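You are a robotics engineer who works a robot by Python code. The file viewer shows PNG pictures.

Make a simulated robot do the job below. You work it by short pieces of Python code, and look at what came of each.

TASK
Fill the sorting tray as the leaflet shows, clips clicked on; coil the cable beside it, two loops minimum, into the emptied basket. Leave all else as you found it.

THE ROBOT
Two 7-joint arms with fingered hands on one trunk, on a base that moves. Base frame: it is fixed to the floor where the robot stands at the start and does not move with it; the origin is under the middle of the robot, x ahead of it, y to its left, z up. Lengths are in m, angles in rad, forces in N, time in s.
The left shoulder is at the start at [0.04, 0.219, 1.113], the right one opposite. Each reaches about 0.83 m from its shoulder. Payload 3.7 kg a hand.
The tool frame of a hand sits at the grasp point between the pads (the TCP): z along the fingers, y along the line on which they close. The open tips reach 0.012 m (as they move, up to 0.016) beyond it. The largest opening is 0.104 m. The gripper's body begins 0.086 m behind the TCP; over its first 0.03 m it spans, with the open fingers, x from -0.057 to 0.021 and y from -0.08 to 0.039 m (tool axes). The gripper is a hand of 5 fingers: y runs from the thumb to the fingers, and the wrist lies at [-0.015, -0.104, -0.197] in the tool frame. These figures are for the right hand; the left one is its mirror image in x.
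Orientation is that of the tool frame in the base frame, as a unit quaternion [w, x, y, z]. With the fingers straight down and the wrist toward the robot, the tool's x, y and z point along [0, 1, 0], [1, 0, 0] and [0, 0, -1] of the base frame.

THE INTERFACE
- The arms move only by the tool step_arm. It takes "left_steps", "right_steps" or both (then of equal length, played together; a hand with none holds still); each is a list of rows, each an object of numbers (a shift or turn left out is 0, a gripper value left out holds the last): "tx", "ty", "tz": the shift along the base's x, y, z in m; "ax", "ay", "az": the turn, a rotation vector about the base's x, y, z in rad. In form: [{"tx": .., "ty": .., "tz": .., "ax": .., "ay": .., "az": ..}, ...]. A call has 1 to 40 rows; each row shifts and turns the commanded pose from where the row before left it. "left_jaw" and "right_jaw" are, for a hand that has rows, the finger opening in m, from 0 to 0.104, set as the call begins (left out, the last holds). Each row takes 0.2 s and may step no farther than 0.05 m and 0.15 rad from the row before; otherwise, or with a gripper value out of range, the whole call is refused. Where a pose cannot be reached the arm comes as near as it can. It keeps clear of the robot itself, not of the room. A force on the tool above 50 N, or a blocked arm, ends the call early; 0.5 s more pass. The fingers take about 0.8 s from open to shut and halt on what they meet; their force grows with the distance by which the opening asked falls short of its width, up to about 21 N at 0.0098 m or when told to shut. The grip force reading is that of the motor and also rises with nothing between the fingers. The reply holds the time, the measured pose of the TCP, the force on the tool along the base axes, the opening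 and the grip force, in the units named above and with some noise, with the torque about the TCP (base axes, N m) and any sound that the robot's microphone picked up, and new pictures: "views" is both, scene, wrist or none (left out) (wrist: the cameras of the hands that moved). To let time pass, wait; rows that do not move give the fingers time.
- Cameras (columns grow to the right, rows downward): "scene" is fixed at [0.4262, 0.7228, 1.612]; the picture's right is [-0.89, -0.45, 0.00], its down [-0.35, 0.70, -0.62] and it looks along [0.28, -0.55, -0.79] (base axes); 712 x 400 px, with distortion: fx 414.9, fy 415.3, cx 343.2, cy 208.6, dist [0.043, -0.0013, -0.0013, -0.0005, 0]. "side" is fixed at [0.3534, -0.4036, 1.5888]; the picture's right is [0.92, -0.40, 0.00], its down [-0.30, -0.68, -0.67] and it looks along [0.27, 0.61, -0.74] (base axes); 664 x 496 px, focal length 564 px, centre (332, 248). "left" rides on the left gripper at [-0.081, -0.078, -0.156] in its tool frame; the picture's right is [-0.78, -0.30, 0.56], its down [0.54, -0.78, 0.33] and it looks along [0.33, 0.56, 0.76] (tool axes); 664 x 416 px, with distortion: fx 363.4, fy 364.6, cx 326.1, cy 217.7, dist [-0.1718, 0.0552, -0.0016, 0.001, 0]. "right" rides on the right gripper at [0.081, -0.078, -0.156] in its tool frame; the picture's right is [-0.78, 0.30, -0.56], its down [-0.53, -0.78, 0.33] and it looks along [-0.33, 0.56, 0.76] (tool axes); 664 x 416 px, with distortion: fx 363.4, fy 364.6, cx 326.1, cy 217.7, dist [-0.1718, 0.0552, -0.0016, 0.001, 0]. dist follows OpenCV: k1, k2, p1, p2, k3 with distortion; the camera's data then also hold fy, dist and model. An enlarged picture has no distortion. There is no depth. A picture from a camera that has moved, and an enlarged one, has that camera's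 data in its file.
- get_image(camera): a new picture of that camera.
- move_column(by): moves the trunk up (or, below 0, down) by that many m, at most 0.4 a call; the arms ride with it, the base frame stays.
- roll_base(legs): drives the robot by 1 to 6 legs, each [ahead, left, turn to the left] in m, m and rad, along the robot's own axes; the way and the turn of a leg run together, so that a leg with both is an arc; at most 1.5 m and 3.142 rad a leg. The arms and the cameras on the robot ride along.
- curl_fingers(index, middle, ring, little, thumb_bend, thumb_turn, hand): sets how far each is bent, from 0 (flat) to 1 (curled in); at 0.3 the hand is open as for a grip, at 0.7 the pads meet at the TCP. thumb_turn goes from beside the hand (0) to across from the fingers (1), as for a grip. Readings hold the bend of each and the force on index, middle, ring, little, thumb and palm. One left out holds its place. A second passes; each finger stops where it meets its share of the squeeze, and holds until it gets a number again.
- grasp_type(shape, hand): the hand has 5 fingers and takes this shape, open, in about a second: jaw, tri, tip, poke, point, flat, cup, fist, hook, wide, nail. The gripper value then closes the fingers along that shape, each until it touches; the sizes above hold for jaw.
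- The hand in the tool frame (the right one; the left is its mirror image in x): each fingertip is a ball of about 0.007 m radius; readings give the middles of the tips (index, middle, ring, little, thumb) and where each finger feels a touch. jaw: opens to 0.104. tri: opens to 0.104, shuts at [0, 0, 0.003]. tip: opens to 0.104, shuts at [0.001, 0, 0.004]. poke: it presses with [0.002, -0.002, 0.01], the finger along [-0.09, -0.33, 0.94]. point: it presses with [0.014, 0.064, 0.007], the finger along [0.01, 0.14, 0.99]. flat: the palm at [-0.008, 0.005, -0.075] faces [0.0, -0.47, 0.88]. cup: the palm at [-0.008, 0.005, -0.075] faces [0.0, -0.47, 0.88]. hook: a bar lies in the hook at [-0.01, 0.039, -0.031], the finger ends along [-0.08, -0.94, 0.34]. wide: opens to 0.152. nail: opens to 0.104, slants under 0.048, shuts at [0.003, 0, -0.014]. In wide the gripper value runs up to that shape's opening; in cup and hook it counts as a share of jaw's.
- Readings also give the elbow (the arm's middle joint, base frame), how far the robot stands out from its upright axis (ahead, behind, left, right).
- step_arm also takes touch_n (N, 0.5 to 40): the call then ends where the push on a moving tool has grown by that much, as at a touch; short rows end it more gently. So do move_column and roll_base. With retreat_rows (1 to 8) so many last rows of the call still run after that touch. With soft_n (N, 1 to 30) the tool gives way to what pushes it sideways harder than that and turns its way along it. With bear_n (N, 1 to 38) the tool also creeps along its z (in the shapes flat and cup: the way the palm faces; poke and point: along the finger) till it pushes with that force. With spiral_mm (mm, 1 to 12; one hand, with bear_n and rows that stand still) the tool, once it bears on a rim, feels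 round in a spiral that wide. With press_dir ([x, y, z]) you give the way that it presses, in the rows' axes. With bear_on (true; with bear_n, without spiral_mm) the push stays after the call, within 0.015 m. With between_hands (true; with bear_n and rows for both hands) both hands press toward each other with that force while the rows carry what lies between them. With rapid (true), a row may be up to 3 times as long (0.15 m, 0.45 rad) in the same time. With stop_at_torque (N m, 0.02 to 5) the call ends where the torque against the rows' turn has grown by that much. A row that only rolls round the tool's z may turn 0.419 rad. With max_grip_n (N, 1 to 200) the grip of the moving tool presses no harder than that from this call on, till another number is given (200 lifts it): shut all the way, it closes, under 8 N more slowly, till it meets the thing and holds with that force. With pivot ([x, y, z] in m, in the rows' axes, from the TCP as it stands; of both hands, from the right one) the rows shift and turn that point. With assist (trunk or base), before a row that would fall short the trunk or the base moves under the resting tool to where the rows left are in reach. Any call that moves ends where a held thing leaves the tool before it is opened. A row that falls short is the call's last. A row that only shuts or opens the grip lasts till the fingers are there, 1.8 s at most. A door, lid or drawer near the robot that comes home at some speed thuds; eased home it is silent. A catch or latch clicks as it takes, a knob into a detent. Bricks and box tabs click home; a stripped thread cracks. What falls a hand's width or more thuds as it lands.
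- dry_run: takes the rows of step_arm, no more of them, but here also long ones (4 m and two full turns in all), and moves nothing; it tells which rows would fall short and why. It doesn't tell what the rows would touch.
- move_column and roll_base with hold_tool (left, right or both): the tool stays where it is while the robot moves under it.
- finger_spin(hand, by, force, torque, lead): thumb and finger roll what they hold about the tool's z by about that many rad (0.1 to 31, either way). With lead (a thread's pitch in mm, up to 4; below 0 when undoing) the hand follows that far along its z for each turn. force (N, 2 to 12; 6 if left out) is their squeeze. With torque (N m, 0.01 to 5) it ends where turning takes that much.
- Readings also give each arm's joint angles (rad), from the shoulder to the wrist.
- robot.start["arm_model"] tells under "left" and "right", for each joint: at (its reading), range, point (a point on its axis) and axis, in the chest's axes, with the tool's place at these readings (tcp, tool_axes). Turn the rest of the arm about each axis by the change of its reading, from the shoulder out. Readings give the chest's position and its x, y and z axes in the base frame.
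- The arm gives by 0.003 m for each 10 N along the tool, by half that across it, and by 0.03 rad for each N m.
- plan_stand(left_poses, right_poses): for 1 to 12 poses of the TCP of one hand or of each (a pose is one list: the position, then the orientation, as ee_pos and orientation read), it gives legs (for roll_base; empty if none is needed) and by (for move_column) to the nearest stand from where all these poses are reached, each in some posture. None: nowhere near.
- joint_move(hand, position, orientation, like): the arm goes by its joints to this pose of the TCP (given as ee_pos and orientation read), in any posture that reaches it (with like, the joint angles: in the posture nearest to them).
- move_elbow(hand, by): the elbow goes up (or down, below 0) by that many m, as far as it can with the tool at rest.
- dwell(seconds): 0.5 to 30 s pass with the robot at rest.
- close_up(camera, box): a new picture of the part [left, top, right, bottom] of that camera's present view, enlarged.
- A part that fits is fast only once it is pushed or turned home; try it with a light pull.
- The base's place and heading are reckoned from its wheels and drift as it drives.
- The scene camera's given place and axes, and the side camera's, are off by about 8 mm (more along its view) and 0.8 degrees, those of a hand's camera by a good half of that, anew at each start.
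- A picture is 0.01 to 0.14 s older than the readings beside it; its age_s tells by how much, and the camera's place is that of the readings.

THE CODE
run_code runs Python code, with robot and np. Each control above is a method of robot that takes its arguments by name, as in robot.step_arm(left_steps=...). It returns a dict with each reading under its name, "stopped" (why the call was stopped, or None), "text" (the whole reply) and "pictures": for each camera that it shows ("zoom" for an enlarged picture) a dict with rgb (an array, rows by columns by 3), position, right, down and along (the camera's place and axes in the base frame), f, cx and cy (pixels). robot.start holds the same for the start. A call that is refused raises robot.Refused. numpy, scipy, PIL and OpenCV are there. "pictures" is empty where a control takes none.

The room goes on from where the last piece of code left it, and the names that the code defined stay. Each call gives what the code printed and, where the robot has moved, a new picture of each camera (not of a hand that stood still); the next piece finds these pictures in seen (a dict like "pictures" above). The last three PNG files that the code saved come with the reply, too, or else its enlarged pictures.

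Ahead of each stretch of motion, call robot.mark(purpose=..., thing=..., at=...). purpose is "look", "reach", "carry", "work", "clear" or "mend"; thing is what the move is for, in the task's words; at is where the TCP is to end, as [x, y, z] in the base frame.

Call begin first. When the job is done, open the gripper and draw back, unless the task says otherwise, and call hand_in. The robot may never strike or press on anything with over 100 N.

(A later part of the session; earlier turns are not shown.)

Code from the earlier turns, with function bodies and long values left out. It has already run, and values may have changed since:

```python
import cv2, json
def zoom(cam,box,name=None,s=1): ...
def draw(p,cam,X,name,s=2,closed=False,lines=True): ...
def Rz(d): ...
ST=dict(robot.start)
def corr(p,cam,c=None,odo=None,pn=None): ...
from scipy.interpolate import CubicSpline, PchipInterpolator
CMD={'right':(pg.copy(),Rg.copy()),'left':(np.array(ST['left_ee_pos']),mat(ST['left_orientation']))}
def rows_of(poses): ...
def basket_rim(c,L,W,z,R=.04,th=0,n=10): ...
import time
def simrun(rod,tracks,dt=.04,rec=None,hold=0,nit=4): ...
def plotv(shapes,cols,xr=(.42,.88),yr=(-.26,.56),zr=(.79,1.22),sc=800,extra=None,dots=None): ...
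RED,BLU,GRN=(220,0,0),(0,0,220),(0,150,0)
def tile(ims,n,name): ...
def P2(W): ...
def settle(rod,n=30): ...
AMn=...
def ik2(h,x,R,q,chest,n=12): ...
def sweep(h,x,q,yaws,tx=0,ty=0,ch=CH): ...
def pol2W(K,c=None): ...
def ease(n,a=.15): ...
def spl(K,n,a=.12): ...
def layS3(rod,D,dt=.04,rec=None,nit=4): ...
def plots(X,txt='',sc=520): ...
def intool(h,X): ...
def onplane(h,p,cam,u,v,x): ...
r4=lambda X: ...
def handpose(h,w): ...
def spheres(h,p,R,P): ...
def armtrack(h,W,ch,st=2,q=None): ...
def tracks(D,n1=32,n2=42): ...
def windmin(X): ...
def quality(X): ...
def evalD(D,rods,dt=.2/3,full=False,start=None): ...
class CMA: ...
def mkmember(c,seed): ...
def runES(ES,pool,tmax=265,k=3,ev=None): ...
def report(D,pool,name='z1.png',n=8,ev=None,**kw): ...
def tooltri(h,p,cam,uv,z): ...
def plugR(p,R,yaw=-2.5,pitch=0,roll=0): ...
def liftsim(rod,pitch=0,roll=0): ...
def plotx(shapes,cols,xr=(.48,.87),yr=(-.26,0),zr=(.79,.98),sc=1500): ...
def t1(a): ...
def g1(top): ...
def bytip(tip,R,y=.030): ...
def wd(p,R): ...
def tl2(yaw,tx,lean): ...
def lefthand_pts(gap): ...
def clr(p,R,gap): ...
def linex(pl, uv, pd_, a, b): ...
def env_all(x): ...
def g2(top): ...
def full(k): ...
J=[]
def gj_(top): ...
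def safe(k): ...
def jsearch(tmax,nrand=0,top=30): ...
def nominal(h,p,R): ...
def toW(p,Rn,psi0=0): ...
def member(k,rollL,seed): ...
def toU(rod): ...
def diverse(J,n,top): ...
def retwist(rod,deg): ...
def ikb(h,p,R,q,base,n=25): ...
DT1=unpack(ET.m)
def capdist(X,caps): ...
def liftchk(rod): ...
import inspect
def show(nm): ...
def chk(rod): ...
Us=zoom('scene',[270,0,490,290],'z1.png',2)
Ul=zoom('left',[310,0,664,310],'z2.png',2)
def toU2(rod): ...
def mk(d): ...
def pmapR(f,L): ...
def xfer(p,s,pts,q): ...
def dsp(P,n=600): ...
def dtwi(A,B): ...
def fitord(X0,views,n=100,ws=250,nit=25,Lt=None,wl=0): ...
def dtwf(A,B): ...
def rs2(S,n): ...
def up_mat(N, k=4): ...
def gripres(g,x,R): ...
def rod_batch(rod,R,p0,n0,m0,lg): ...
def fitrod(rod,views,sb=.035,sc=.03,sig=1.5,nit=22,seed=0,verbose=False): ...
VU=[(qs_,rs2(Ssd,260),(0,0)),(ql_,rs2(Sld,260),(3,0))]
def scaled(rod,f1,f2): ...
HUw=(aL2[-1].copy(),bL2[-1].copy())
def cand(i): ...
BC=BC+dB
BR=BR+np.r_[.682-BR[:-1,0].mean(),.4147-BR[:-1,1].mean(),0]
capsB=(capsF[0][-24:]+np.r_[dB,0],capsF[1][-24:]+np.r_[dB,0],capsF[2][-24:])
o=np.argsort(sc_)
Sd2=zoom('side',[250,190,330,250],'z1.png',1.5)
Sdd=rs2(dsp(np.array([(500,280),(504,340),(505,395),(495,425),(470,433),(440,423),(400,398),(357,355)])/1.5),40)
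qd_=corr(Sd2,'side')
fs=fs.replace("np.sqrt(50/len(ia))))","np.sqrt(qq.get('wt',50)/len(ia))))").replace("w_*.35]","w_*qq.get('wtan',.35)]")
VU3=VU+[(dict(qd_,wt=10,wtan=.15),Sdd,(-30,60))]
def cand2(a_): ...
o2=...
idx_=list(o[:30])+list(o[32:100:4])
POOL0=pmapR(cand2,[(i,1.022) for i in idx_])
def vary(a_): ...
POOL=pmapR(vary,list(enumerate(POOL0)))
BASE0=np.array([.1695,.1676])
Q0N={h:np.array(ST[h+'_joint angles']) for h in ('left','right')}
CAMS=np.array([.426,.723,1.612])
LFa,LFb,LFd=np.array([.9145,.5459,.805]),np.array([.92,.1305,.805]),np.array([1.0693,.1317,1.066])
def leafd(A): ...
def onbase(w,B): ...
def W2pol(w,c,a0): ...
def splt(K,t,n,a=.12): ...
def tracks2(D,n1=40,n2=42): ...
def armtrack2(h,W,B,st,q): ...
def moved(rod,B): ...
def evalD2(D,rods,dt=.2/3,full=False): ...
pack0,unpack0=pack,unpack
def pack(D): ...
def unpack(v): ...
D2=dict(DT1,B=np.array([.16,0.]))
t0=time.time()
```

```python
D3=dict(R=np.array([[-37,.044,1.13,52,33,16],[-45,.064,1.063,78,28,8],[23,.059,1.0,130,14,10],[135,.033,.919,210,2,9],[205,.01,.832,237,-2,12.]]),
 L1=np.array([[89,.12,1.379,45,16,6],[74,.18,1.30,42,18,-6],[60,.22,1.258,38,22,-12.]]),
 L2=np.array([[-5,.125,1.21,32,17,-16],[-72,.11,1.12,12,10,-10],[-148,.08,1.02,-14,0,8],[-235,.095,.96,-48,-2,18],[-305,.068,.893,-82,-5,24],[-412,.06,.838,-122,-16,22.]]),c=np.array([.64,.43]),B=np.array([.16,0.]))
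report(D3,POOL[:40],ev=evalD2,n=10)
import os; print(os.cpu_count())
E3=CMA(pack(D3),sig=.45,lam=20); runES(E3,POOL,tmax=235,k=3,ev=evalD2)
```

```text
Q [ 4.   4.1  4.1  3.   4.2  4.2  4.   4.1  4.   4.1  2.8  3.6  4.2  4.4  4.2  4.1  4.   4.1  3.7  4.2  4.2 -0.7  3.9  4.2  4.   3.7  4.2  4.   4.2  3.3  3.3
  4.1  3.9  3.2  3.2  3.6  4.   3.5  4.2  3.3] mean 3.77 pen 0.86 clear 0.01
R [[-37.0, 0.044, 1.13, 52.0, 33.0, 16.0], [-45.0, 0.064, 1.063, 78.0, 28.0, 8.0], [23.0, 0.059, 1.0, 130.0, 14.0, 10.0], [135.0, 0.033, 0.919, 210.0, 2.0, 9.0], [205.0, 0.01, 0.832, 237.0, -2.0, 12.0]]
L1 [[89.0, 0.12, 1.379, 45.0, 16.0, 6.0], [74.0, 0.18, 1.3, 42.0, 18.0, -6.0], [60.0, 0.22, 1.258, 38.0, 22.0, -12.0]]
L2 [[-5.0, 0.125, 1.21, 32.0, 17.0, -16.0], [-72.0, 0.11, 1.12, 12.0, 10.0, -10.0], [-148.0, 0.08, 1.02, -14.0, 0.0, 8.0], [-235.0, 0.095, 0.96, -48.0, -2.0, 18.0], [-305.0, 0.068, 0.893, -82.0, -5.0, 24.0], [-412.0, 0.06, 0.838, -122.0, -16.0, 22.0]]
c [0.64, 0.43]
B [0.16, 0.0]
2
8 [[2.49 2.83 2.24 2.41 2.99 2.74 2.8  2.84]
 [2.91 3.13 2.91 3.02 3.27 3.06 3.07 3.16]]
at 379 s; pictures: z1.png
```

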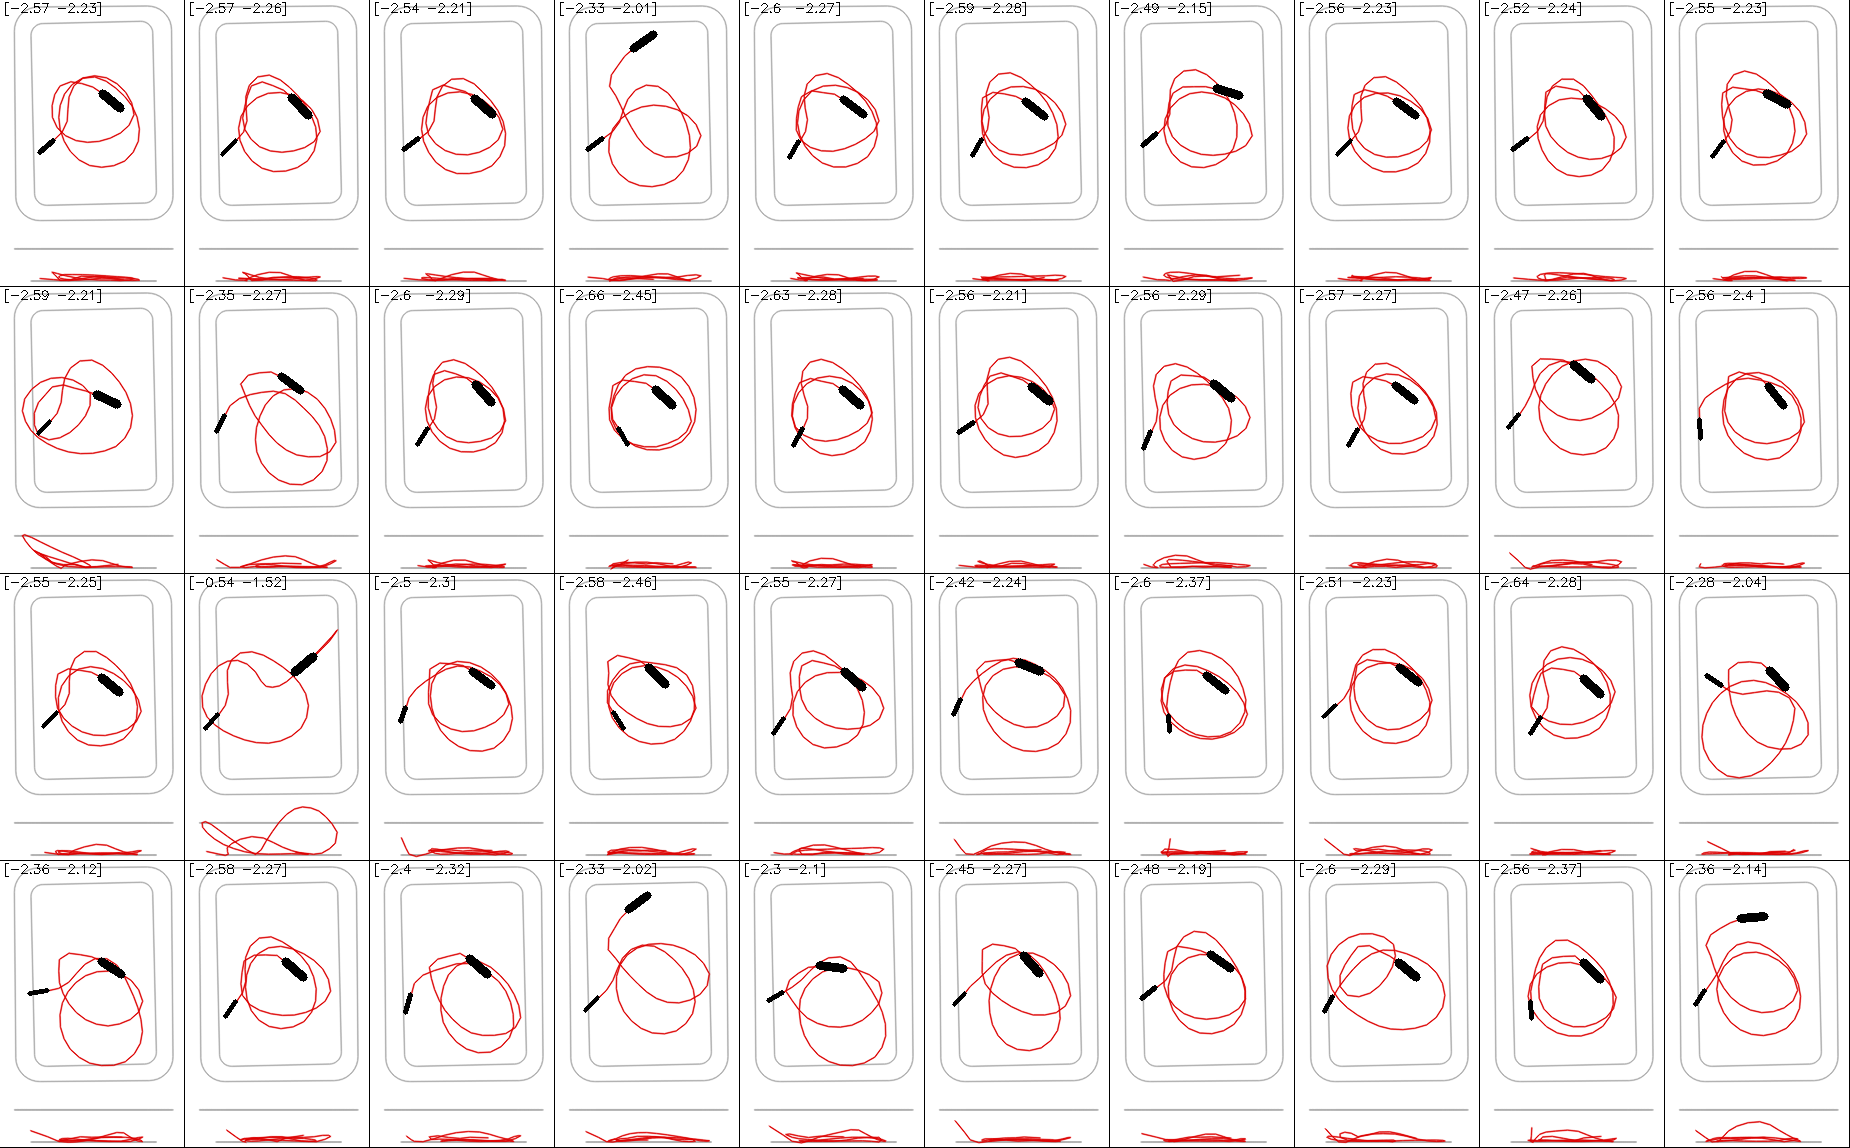

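```python
HARD=[POOL[i] for i in (3,7,10,11,18,21,25,29,30,33,34,35,37,39,40,42)]
PX=POOL+HARD*2
runES(E3,PX,tmax=280,k=3,ev=evalD2)
```

```text
19 [[2.84 2.52 2.91 2.66 2.38 2.59 2.84 2.43 2.67 2.26 2.42 3.04]
 [3.16 3.01 3.08 3.11 2.87 2.98 3.08 2.88 2.97 2.59 2.73 3.22]]
at 379 s; pictures: none, as the robot has not moved
```

```python
runES(E3,PX,tmax=280,k=3,ev=evalD2)
```

```text
29 [[2.42 3.04 2.89 2.85 2.39 2.36 2.83 2.49 2.53 3.1  2.87 2.97]
 [2.73 3.22 3.14 3.04 2.93 3.12 3.3  2.84 3.1  3.32 3.16 3.24]]
at 379 s; pictures: none, as the robot has not moved
```

```python
runES(E3,PX,tmax=280,k=3,ev=evalD2)
```

```text
40 [[2.97 2.26 2.96 2.31 2.34 2.54 2.93 2.79 2.69 2.61 2.5  2.83]
 [3.24 3.19 3.26 2.83 3.17 3.   3.23 3.2  3.07 3.07 3.2  3.28]]
at 379 s; pictures: none, as the robot has not moved
```

```python
runES(E3,PX,tmax=250,k=3,ev=evalD2); report(unpack(E3.m),POOL[:40],ev=evalD2,n=10)
```

```text
50 [[2.5  2.83 2.17 2.48 2.69 2.73 2.84 2.77 2.8  2.51 1.91 2.39]
 [3.2  3.28 2.54 2.94 3.26 3.3  3.29 3.15 3.15 3.16 3.23 2.98]]
Q [4.3 4.3 4.2 4.  4.1 4.3 4.2 4.2 4.1 4.3 4.2 4.2 4.3 4.1 4.2 4.3 4.2 4.2 3.9 3.7 4.3 4.2 4.2 4.3 4.3 4.  4.  4.1 4.3 4.  3.7 4.  3.5 4.2 3.1 4.2 4.2 4.1 4.1
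 4.2] mean 4.11 pen 0.81 clear 0.02
R [[-13.436, 0.033, 1.144, 58.645, 35.0, 15.405], [-48.212, 0.074, 1.074, 96.438, 22.17, 0.625], [22.211, 0.047, 1.023, 137.591, 5.754, 7.118], [145.429, 0.05, 0.936, 188.25, 9.154, 4.374], [210.613, 0.048, 0.822, 224.667, -2.0, 7.491]]
L1 [[85.867, 0.111, 1.366, 46.513, 3.43, 3.121], [51.232, 0.183, 1.284, 33.43, 15.161, 4.23], [51.267, 0.232, 1.257, 32.607, 15.296, -17.594]]
L2 [[3.988, 0.109, 1.216, 45.559, 19.465, -22.729], [-61.168, 0.089, 1.14, 25.272, 12.782, -16.522], [-147.82, 0.079, 1.052, -1.511, 12.922, -0.229], [-231.962, 0.093, 0.96, -18.779, -5.606, 21.523], [-311.29, 0.055, 0.897, -78.876, 3.332, 18.843], [-434.638, 0.067, 0.829, -129.648, -2.875, 29.919]]
c [0.63, 0.416]
B [0.102, 0.663]
at 379 s; pictures: z1.png
```

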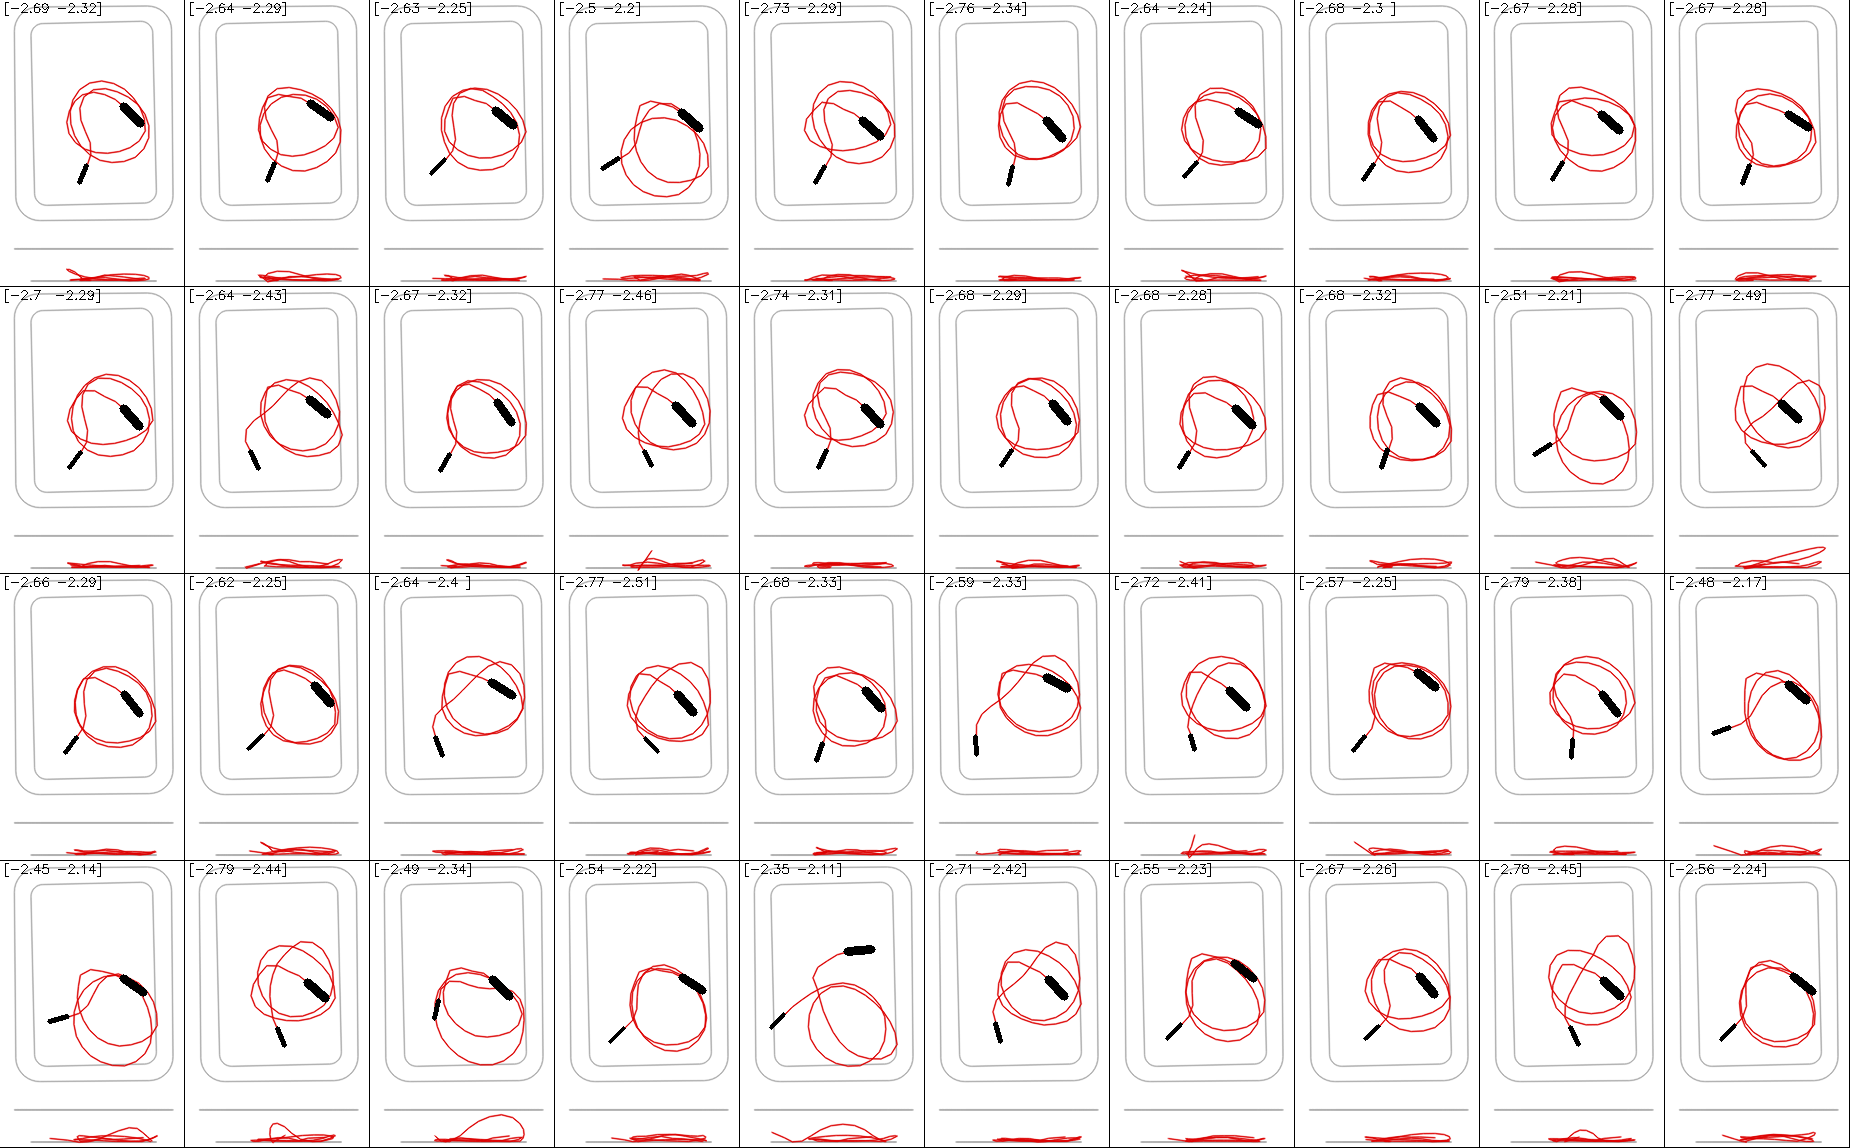

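```python
D4=unpack(E3.m); D4['B'][1]=0
def dryD(D,hands=True):
    WL1,WR,WL2=tracks2(D); sh=np.array([0,D['B'][0],0])
    f=lambda h,W:[(handpose(h,w)[0]-sh,handpose(h,w)[1]) for w in W]
    pl,pr,pl2=f('left',WL1),f('right',WR),f('left',WL2)
    d=robot.dry_run(left_steps=rows_of([CMD['left']]+pl[1:]),right_steps=rows_of([CMD['right']]+pr[1:])); print(d['text'])
    L=[CMD['left']]+pl[4::4]+pl2[2::2]; Rr=[CMD['right']]+[(CMD['right'][0]+[-.1,-.35,-.1],CMD['right'][1])]*(len(L)-1)
    d=robot.dry_run(left_steps=rows_of(L),right_steps=rows_of(Rr)); print(d['text'])
dryD(D4)
Q,pen,outs,(AL1,AR,AL2)=evalD2(D4,POOL[:1],full=True)
for nm,AA in (('L1',AL1),('R',AR),('L2',AL2)):
    print(nm)
    for k,q,e,A in AA: print(k,np.round(q,2),round(e*1000,1),np.round(A[0,:3],3),'wrist',np.round(A[11,:3],2),'elbow',np.round(A[14,:3],2),round(leafd(A),3))
def drawstate(X,arms,txt=''):
    im=plotv([X],[RED],xr=(.35,.9),yr=(.1,.75),zr=(.79,1.45),sc=480,extra=[BR,basket_rim(BC,.303,.203,.8125,.02,1.3)]); H1=int(.55*480)
    for A in arms:
        for s in A[:14]:
            cv2.circle(im,(int((.75-s[1])*480),int((.9-s[0])*480)),int(s[3]*480),(0,150,0),1); cv2.circle(im,(int((.75-s[1])*480),H1+int((1.45-s[2])*480)),int(s[3]*480),(0,150,0),1)
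    cv2.putText(im,txt,(3,12),0,.42,(0,0,0)); return im
o1,o2_,xf,c=outs[0]
tile([drawstate(o1[a_[0]],[a_[3],b_[3]],str(a_[0])) for a_,b_ in zip(AL1,AR)],6,'z1.png'); tile([drawstate(o2_[a_[0]],[a_[3]],str(a_[0])) for a_ in AL2[:1]+AL2[2:8]+AL2[8::2]]+[drawstate(xf,[])],6,'z2.png')
```

```text
every row is in reach
left fingertips at the last pose, as now bent (base frame): [[0.779, 0.487, 1.26], [0.756, 0.514, 1.311], [0.767, 0.524, 1.321], [0.773, 0.533, 1.33], [0.769, 0.503, 1.256]]
right fingertips at the last pose, as now bent (base frame): [[0.577, 0.295, 0.826], [0.588, 0.299, 0.871], [0.601, 0.31, 0.879], [0.609, 0.318, 0.884], [0.592, 0.282, 0.83]]
every row is in reach
left fingertips at the last pose, as now bent (base frame): [[0.641, 0.253, 0.824], [0.624, 0.253, 0.884], [0.61, 0.242, 0.89], [0.602, 0.233, 0.895], [0.653, 0.243, 0.836]]
right fingertips at the last pose, as now bent (base frame): [[0.51, -0.136, 1.149], [0.489, -0.162, 1.182], [0.477, -0.175, 1.179], [0.468, -0.185, 1.178], [0.494, -0.126, 1.155]]
L1
0 [ 2.66  0.7  -1.83  1.32  2.02 -1.74 -0.09] 0.0 [0.593 0.514 1.41 ] wrist [0.51 0.53 1.62] elbow [0.33 0.68 1.44] 0.574
4 [ 2.61  0.73 -1.79  1.3   2.04 -1.72 -0.11] 0.0 [0.602 0.516 1.402] wrist [0.52 0.55 1.61] elbow [0.34 0.69 1.42] 0.562
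8 [ 2.49  0.79 -1.71  1.26  2.07 -1.67 -0.15] 0.0 [0.624 0.519 1.383] wrist [0.55 0.59 1.59] elbow [0.36 0.7  1.4 ] 0.533
12 [ 2.39  0.8  -1.66  1.23  2.07 -1.63 -0.22] 0.0 [0.646 0.519 1.361] wrist [0.58 0.6  1.56] elbow [0.37 0.7  1.38] 0.501
16 [ 2.29  0.8  -1.63  1.21  2.01 -1.58 -0.37] 0.0 [0.677 0.529 1.333] wrist [0.6  0.6  1.54] elbow [0.39 0.7  1.37] 0.461
20 [ 2.2   0.78 -1.61  1.15  1.94 -1.51 -0.54] 0.0 [0.716 0.54  1.305] wrist [0.64 0.61 1.51] elbow [0.4  0.7  1.35] 0.413
24 [ 2.13  0.76 -1.58  1.08  1.9  -1.47 -0.66] 0.0 [0.744 0.55  1.285] wrist [0.66 0.62 1.49] elbow [0.42 0.69 1.34] 0.379
28 [ 2.07  0.78 -1.54  1.06  1.91 -1.44 -0.72] 0.0 [0.754 0.563 1.274] wrist [0.67 0.64 1.47] elbow [0.42 0.7  1.33] 0.364
32 [ 2.    0.84 -1.47  1.06  1.95 -1.38 -0.8 ] 0.0 [0.763 0.575 1.265] wrist [0.67 0.67 1.45] elbow [0.41 0.71 1.31] 0.353
36 [ 1.9   0.91 -1.38  1.05  2.03 -1.3  -0.91] 0.0 [0.771 0.585 1.261] wrist [0.66 0.71 1.42] elbow [0.41 0.73 1.29] 0.345
40 [ 1.85  0.93 -1.32  1.04  2.07 -1.28 -0.96] 0.0 [0.774 0.589 1.26 ] wrist [0.66 0.72 1.41] elbow [0.41 0.73 1.27] 0.343
R
0 [ 2.14  0.3  -1.49  1.8   1.56 -1.54  2.41] 0.0 [0.616 0.321 1.237] wrist [0.49 0.26 1.42] elbow [ 0.47 -0.03  1.38] 0.467
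4 [ 2.06  0.25 -1.55  1.68  1.45 -1.44  2.35] 0.0 [0.664 0.342 1.216] wrist [0.53 0.28 1.39] elbow [ 0.48 -0.01  1.36] 0.415
8 [ 1.96  0.12 -1.6   1.59  1.31 -1.31  2.33] 0.0 [0.683 0.399 1.169] wrist [0.55 0.32 1.34] elbow [0.5  0.03 1.33] 0.374
12 [ 1.86  0.14 -1.64  1.64  1.21 -1.2   2.22] 0.0 [0.681 0.409 1.124] wrist [0.56 0.31 1.29] elbow [0.51 0.02 1.3 ] 0.352
16 [ 1.81  0.25 -1.71  1.68  1.14 -1.05  1.81] 0.0 [0.695 0.376 1.083] wrist [0.58 0.28 1.26] elbow [ 0.51 -0.01  1.28] 0.319
20 [ 1.75  0.18 -1.73  1.49  1.36 -0.93  1.15] 0.0 [0.696 0.391 1.048] wrist [0.62 0.29 1.24] elbow [0.52 0.01 1.27] 0.293
24 [ 1.67 -0.05 -1.69  1.16  1.58 -0.99  0.47] 0.0 [0.68  0.446 1.016] wrist [0.65 0.35 1.22] elbow [0.52 0.09 1.24] 0.278
28 [ 1.49 -0.13 -1.58  1.05  1.73 -1.01 -0.19] 0.0 [0.624 0.481 0.97 ] wrist [0.65 0.38 1.17] elbow [0.52 0.11 1.19] 0.292
32 [ 1.33 -0.11 -1.54  1.05  1.83 -1.16 -0.75] 0.0 [0.573 0.447 0.912] wrist [0.65 0.36 1.11] elbow [0.51 0.1  1.14] 0.309
36 [ 1.22 -0.1  -1.57  0.99  1.78 -1.23 -1.23] 0.0 [0.57  0.408 0.844] wrist [0.65 0.35 1.05] elbow [0.5 0.1 1.1] 0.3
40 [ 1.16 -0.09 -1.57  0.96  1.73 -1.22 -1.41] 0.0 [0.575 0.399 0.812] wrist [0.65 0.34 1.02] elbow [0.5  0.1  1.09] 0.288
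L2
0 [ 1.84  0.92 -1.29  1.04  2.05 -1.29 -0.96] 0.0 [0.774 0.589 1.26 ] wrist [0.66 0.72 1.41] elbow [0.41 0.73 1.27] 0.343
3 [ 1.81  0.96 -1.29  1.24  1.97 -1.15 -0.78] 0.0 [0.774 0.556 1.257] wrist [0.65 0.68 1.4 ] elbow [0.4  0.74 1.27] 0.338
6 [ 1.83  0.98 -1.38  1.62  1.67 -0.91 -0.3 ] 0.0 [0.759 0.473 1.241] wrist [0.62 0.59 1.38] elbow [0.39 0.74 1.27] 0.343
9 [ 1.83  0.94 -1.45  1.83  1.4  -0.84  0.06] 0.0 [0.737 0.41  1.217] wrist [0.59 0.52 1.35] elbow [0.4  0.73 1.27] 0.351
12 [ 1.76  0.89 -1.45  1.86  1.47 -0.81  0.03] 0.0 [0.712 0.362 1.182] wrist [0.59 0.49 1.33] elbow [0.42 0.72 1.26] 0.356
15 [ 1.69  0.87 -1.44  1.91  1.62 -0.81 -0.15] 0.0 [0.667 0.329 1.141] wrist [0.58 0.47 1.3 ] elbow [0.43 0.72 1.24] 0.371
18 [ 1.64  0.9  -1.45  2.04  1.71 -0.88 -0.33] 0.0 [0.605 0.329 1.098] wrist [0.56 0.47 1.27] elbow [0.42 0.73 1.23] 0.399
21 [ 1.6   0.99 -1.47  2.14  1.77 -0.99 -0.55] 0.0 [0.557 0.367 1.053] wrist [0.54 0.48 1.25] elbow [0.4  0.74 1.22] 0.417
24 [ 1.58  0.99 -1.54  2.07  1.81 -1.22 -0.7 ] 0.0 [0.539 0.423 1.006] wrist [0.56 0.49 1.22] elbow [0.4  0.74 1.22] 0.399
27 [ 1.54  0.9  -1.62  1.82  1.82 -1.43 -0.98] 0.0 [0.563 0.482 0.963] wrist [0.61 0.5  1.19] elbow [0.42 0.72 1.21] 0.35
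30 [ 1.47  0.78 -1.61  1.58  1.8  -1.48 -1.54] 0.0 [0.617 0.49  0.93 ] wrist [0.66 0.5  1.15] elbow [0.45 0.7  1.19] 0.299
33 [ 1.42  0.61 -1.61  1.36  1.77 -1.55 -2.17] 0.0 [0.654 0.463 0.9  ] wrist [0.7  0.47 1.12] elbow [0.48 0.65 1.17] 0.249
36 [ 1.39  0.42 -1.66  1.22  1.66 -1.57 -2.56] 0.0 [0.679 0.423 0.867] wrist [0.71 0.4  1.09] elbow [0.5  0.6  1.16] 0.217
39 [ 1.38  0.36 -1.76  1.39  1.5  -1.44 -2.66] 0.0 [0.663 0.373 0.838] wrist [0.66 0.35 1.07] elbow [0.51 0.58 1.15] 0.233
42 [ 1.4   0.36 -1.85  1.51  1.45 -1.36 -2.64] 0.0 [0.645 0.359 0.828] wrist [0.63 0.33 1.06] elbow [0.51 0.58 1.16] 0.252
at 379 s; pictures: scene, side, z1.png, z2.png
```

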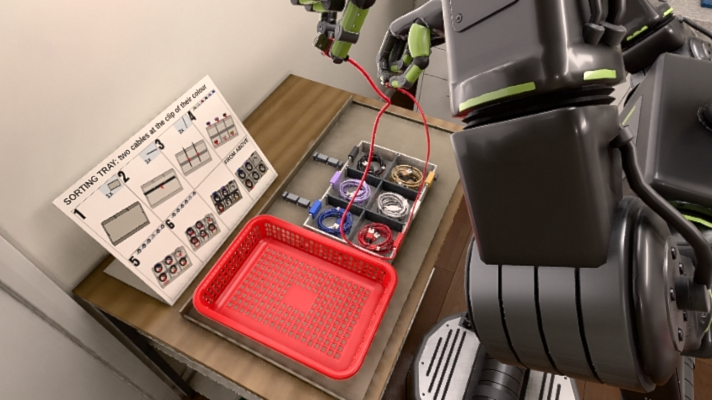

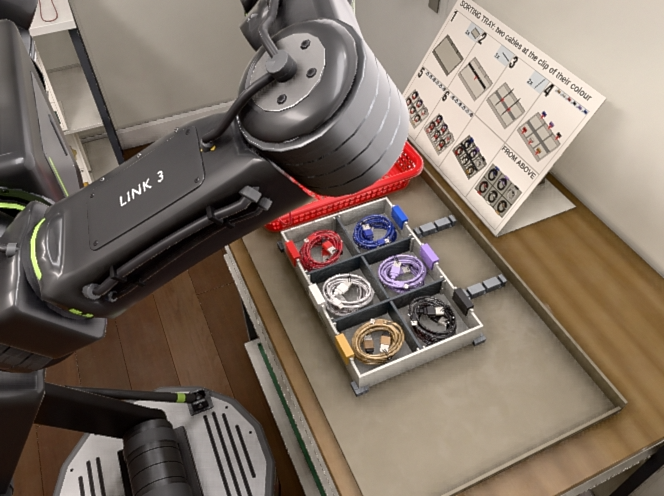

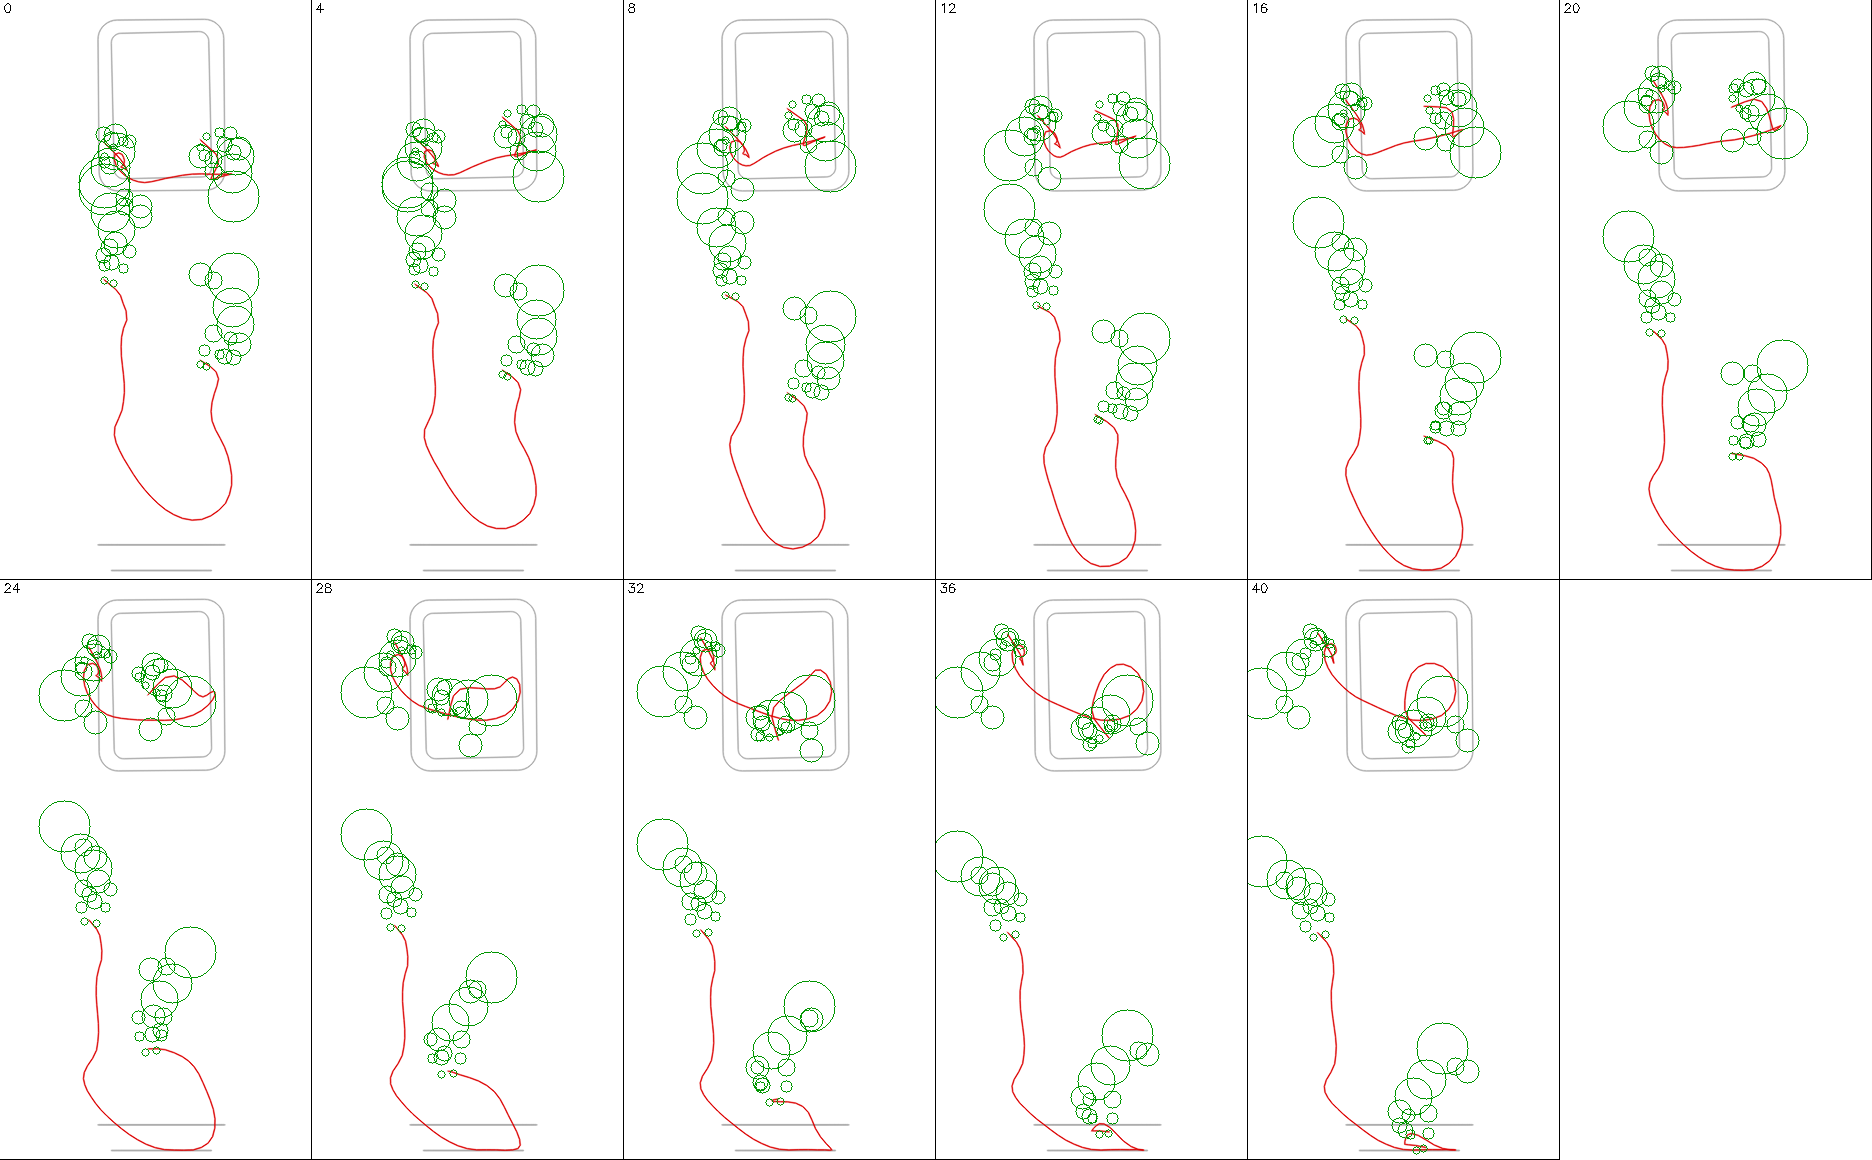

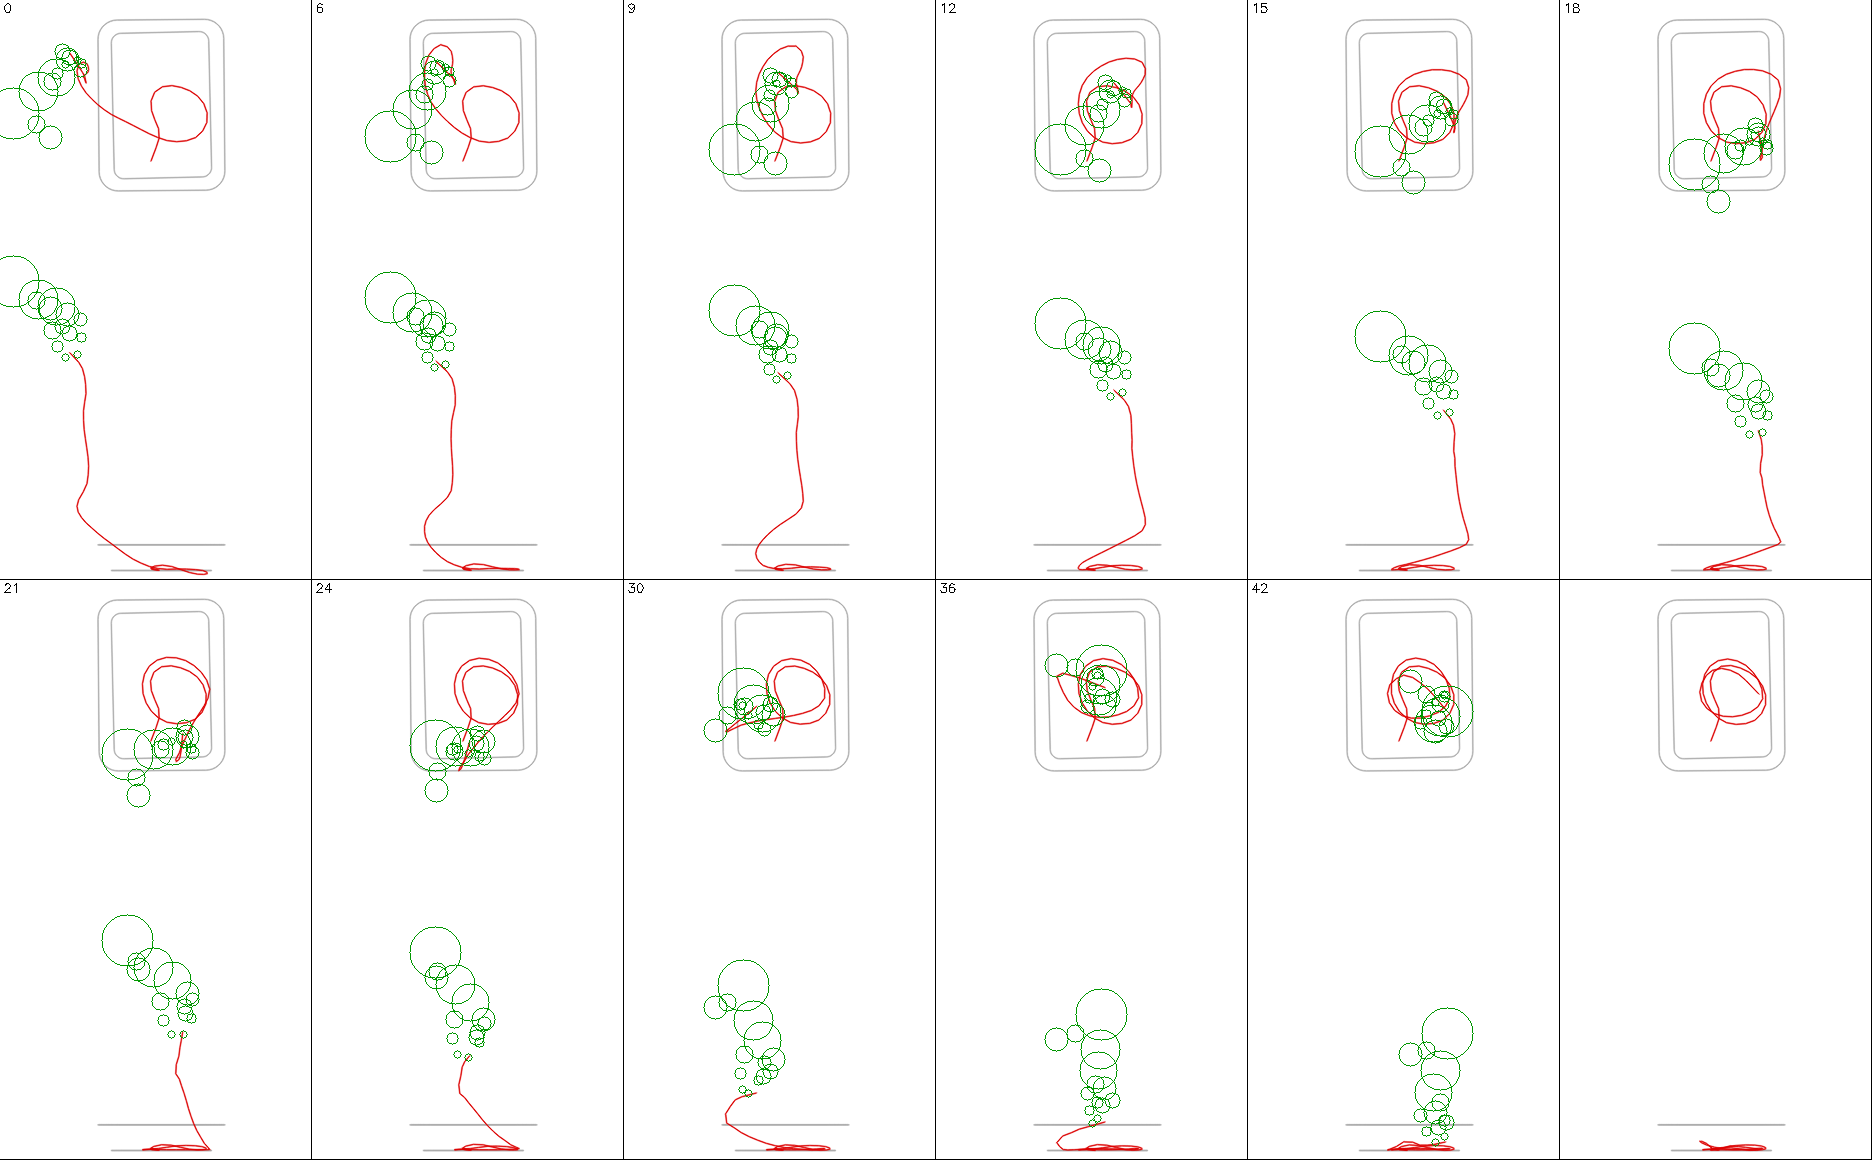

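```python
def unpack(v):
    D=unpack0(v[:-2]); D['B']=np.array([np.clip(.16+v[-2]*.025,.10,.2),0.]); D['R'][-1,2]=max(D['R'][-1,2],.826); return D
for i,r_ in enumerate(POOL):
    if i%4==1: r_.grips['L']['swivel']=1.25*r_.K[10,0]*r_.lv[10]*r_.fit[4]
HARD=[POOL[i] for i in (3,11,18,19,21,25,26,29,30,31,32,34,37,38,40,42)]; PX=POOL+HARD*2
E3.m=pack(unpack(E3.m)); E3.sig=.35
runES(E3,PX,tmax=280,k=4,ev=evalD2)
```

```text
57 [[2.77 2.8  2.51 1.91 2.39 2.6  3.19 2.88 2.57 3.07 3.06 2.99]
 [3.15 3.15 3.16 3.23 2.98 3.37 3.36 3.16 2.95 3.3  3.32 3.24]]
at 379 s; pictures: none, as the robot has not moved
```

```python
runES(E3,PX,tmax=280,k=4,ev=evalD2)
```

```text
65 [[2.57 3.07 3.06 2.99 3.23 3.13 2.85 3.07 3.25 3.2  2.76 2.71]
 [2.95 3.3  3.32 3.24 3.39 3.31 3.22 3.29 3.42 3.38 3.06 3.23]]
at 379 s; pictures: none, as the robot has not moved
```

```python
runES(E3,PX,tmax=280,k=4,ev=evalD2)
```

```text
73 [[3.25 3.2  2.76 2.71 2.98 3.04 2.77 3.24 3.07 3.02 3.07 3.08]
 [3.42 3.38 3.06 3.23 3.27 3.25 3.18 3.4  3.35 3.39 3.22 3.25]]
at 379 s; pictures: none, as the robot has not moved
```

```python
E3.sig=.28; runES(E3,PX,tmax=280,k=4,ev=evalD2)
```

```text
81 [[3.07 3.02 3.07 3.08 2.89 3.14 3.27 3.21 3.33 3.26 3.15 3.45]
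 [3.35 3.39 3.22 3.25 3.21 3.28 3.38 3.31 3.45 3.49 3.47 3.55]]
at 379 s; pictures: none, as the robot has not moved
```

```python
runES(E3,PX,tmax=250,k=4,ev=evalD2); D5=unpack(E3.m); report(D5,POOL,ev=evalD2,n=10)
```

```text
88 [[3.21 3.33 3.26 3.15 3.45 3.1  3.03 3.34 3.   3.07 3.34 2.93]
 [3.31 3.45 3.49 3.47 3.55 3.31 3.26 3.44 3.24 3.27 3.42 3.28]]
Q [4.3 4.2 4.2 4.  4.2 4.3 4.1 4.3 4.2 4.3 4.2 4.3 4.3 4.3 4.3 4.3 4.2 4.3 4.2 4.3 4.3 3.9 4.1 4.3 4.2 4.  4.2 4.1 4.3 3.9 3.8 4.2 4.4 4.  3.9 4.3 4.2 4.1 4.3
 3.8 4.1 4.1 4.2 4.1 4.2 4.2 4.3] mean 4.18 pen 0.76 clear 0.01
R [[-14.773, 0.039, 1.127, 56.261, 31.806, 10.971], [-48.183, 0.074, 1.054, 89.395, 27.581, -0.519], [18.27, 0.035, 0.997, 142.959, 9.832, -1.696], [128.928, 0.03, 0.943, 194.247, 3.448, 4.321], [224.259, 0.051, 0.826, 216.141, -2.0, 5.469]]
L1 [[86.942, 0.114, 1.375, 52.021, 8.324, 2.188], [54.281, 0.172, 1.281, 31.734, 9.322, 7.994], [49.58, 0.239, 1.241, 46.607, 19.074, -21.249]]
L2 [[-0.559, 0.118, 1.209, 28.793, 12.415, -30.0], [-63.935, 0.081, 1.132, 32.691, 14.35, -18.881], [-149.693, 0.078, 1.061, 9.994, 10.95, -0.379], [-237.064, 0.077, 0.964, -27.286, -3.437, 14.987], [-319.917, 0.062, 0.876, -77.235, 7.365, 16.275], [-439.632, 0.077, 0.829, -135.224, 1.907, 26.078]]
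c [0.615, 0.422]
B [0.1, 0.0]
at 379 s; pictures: z1.png
```

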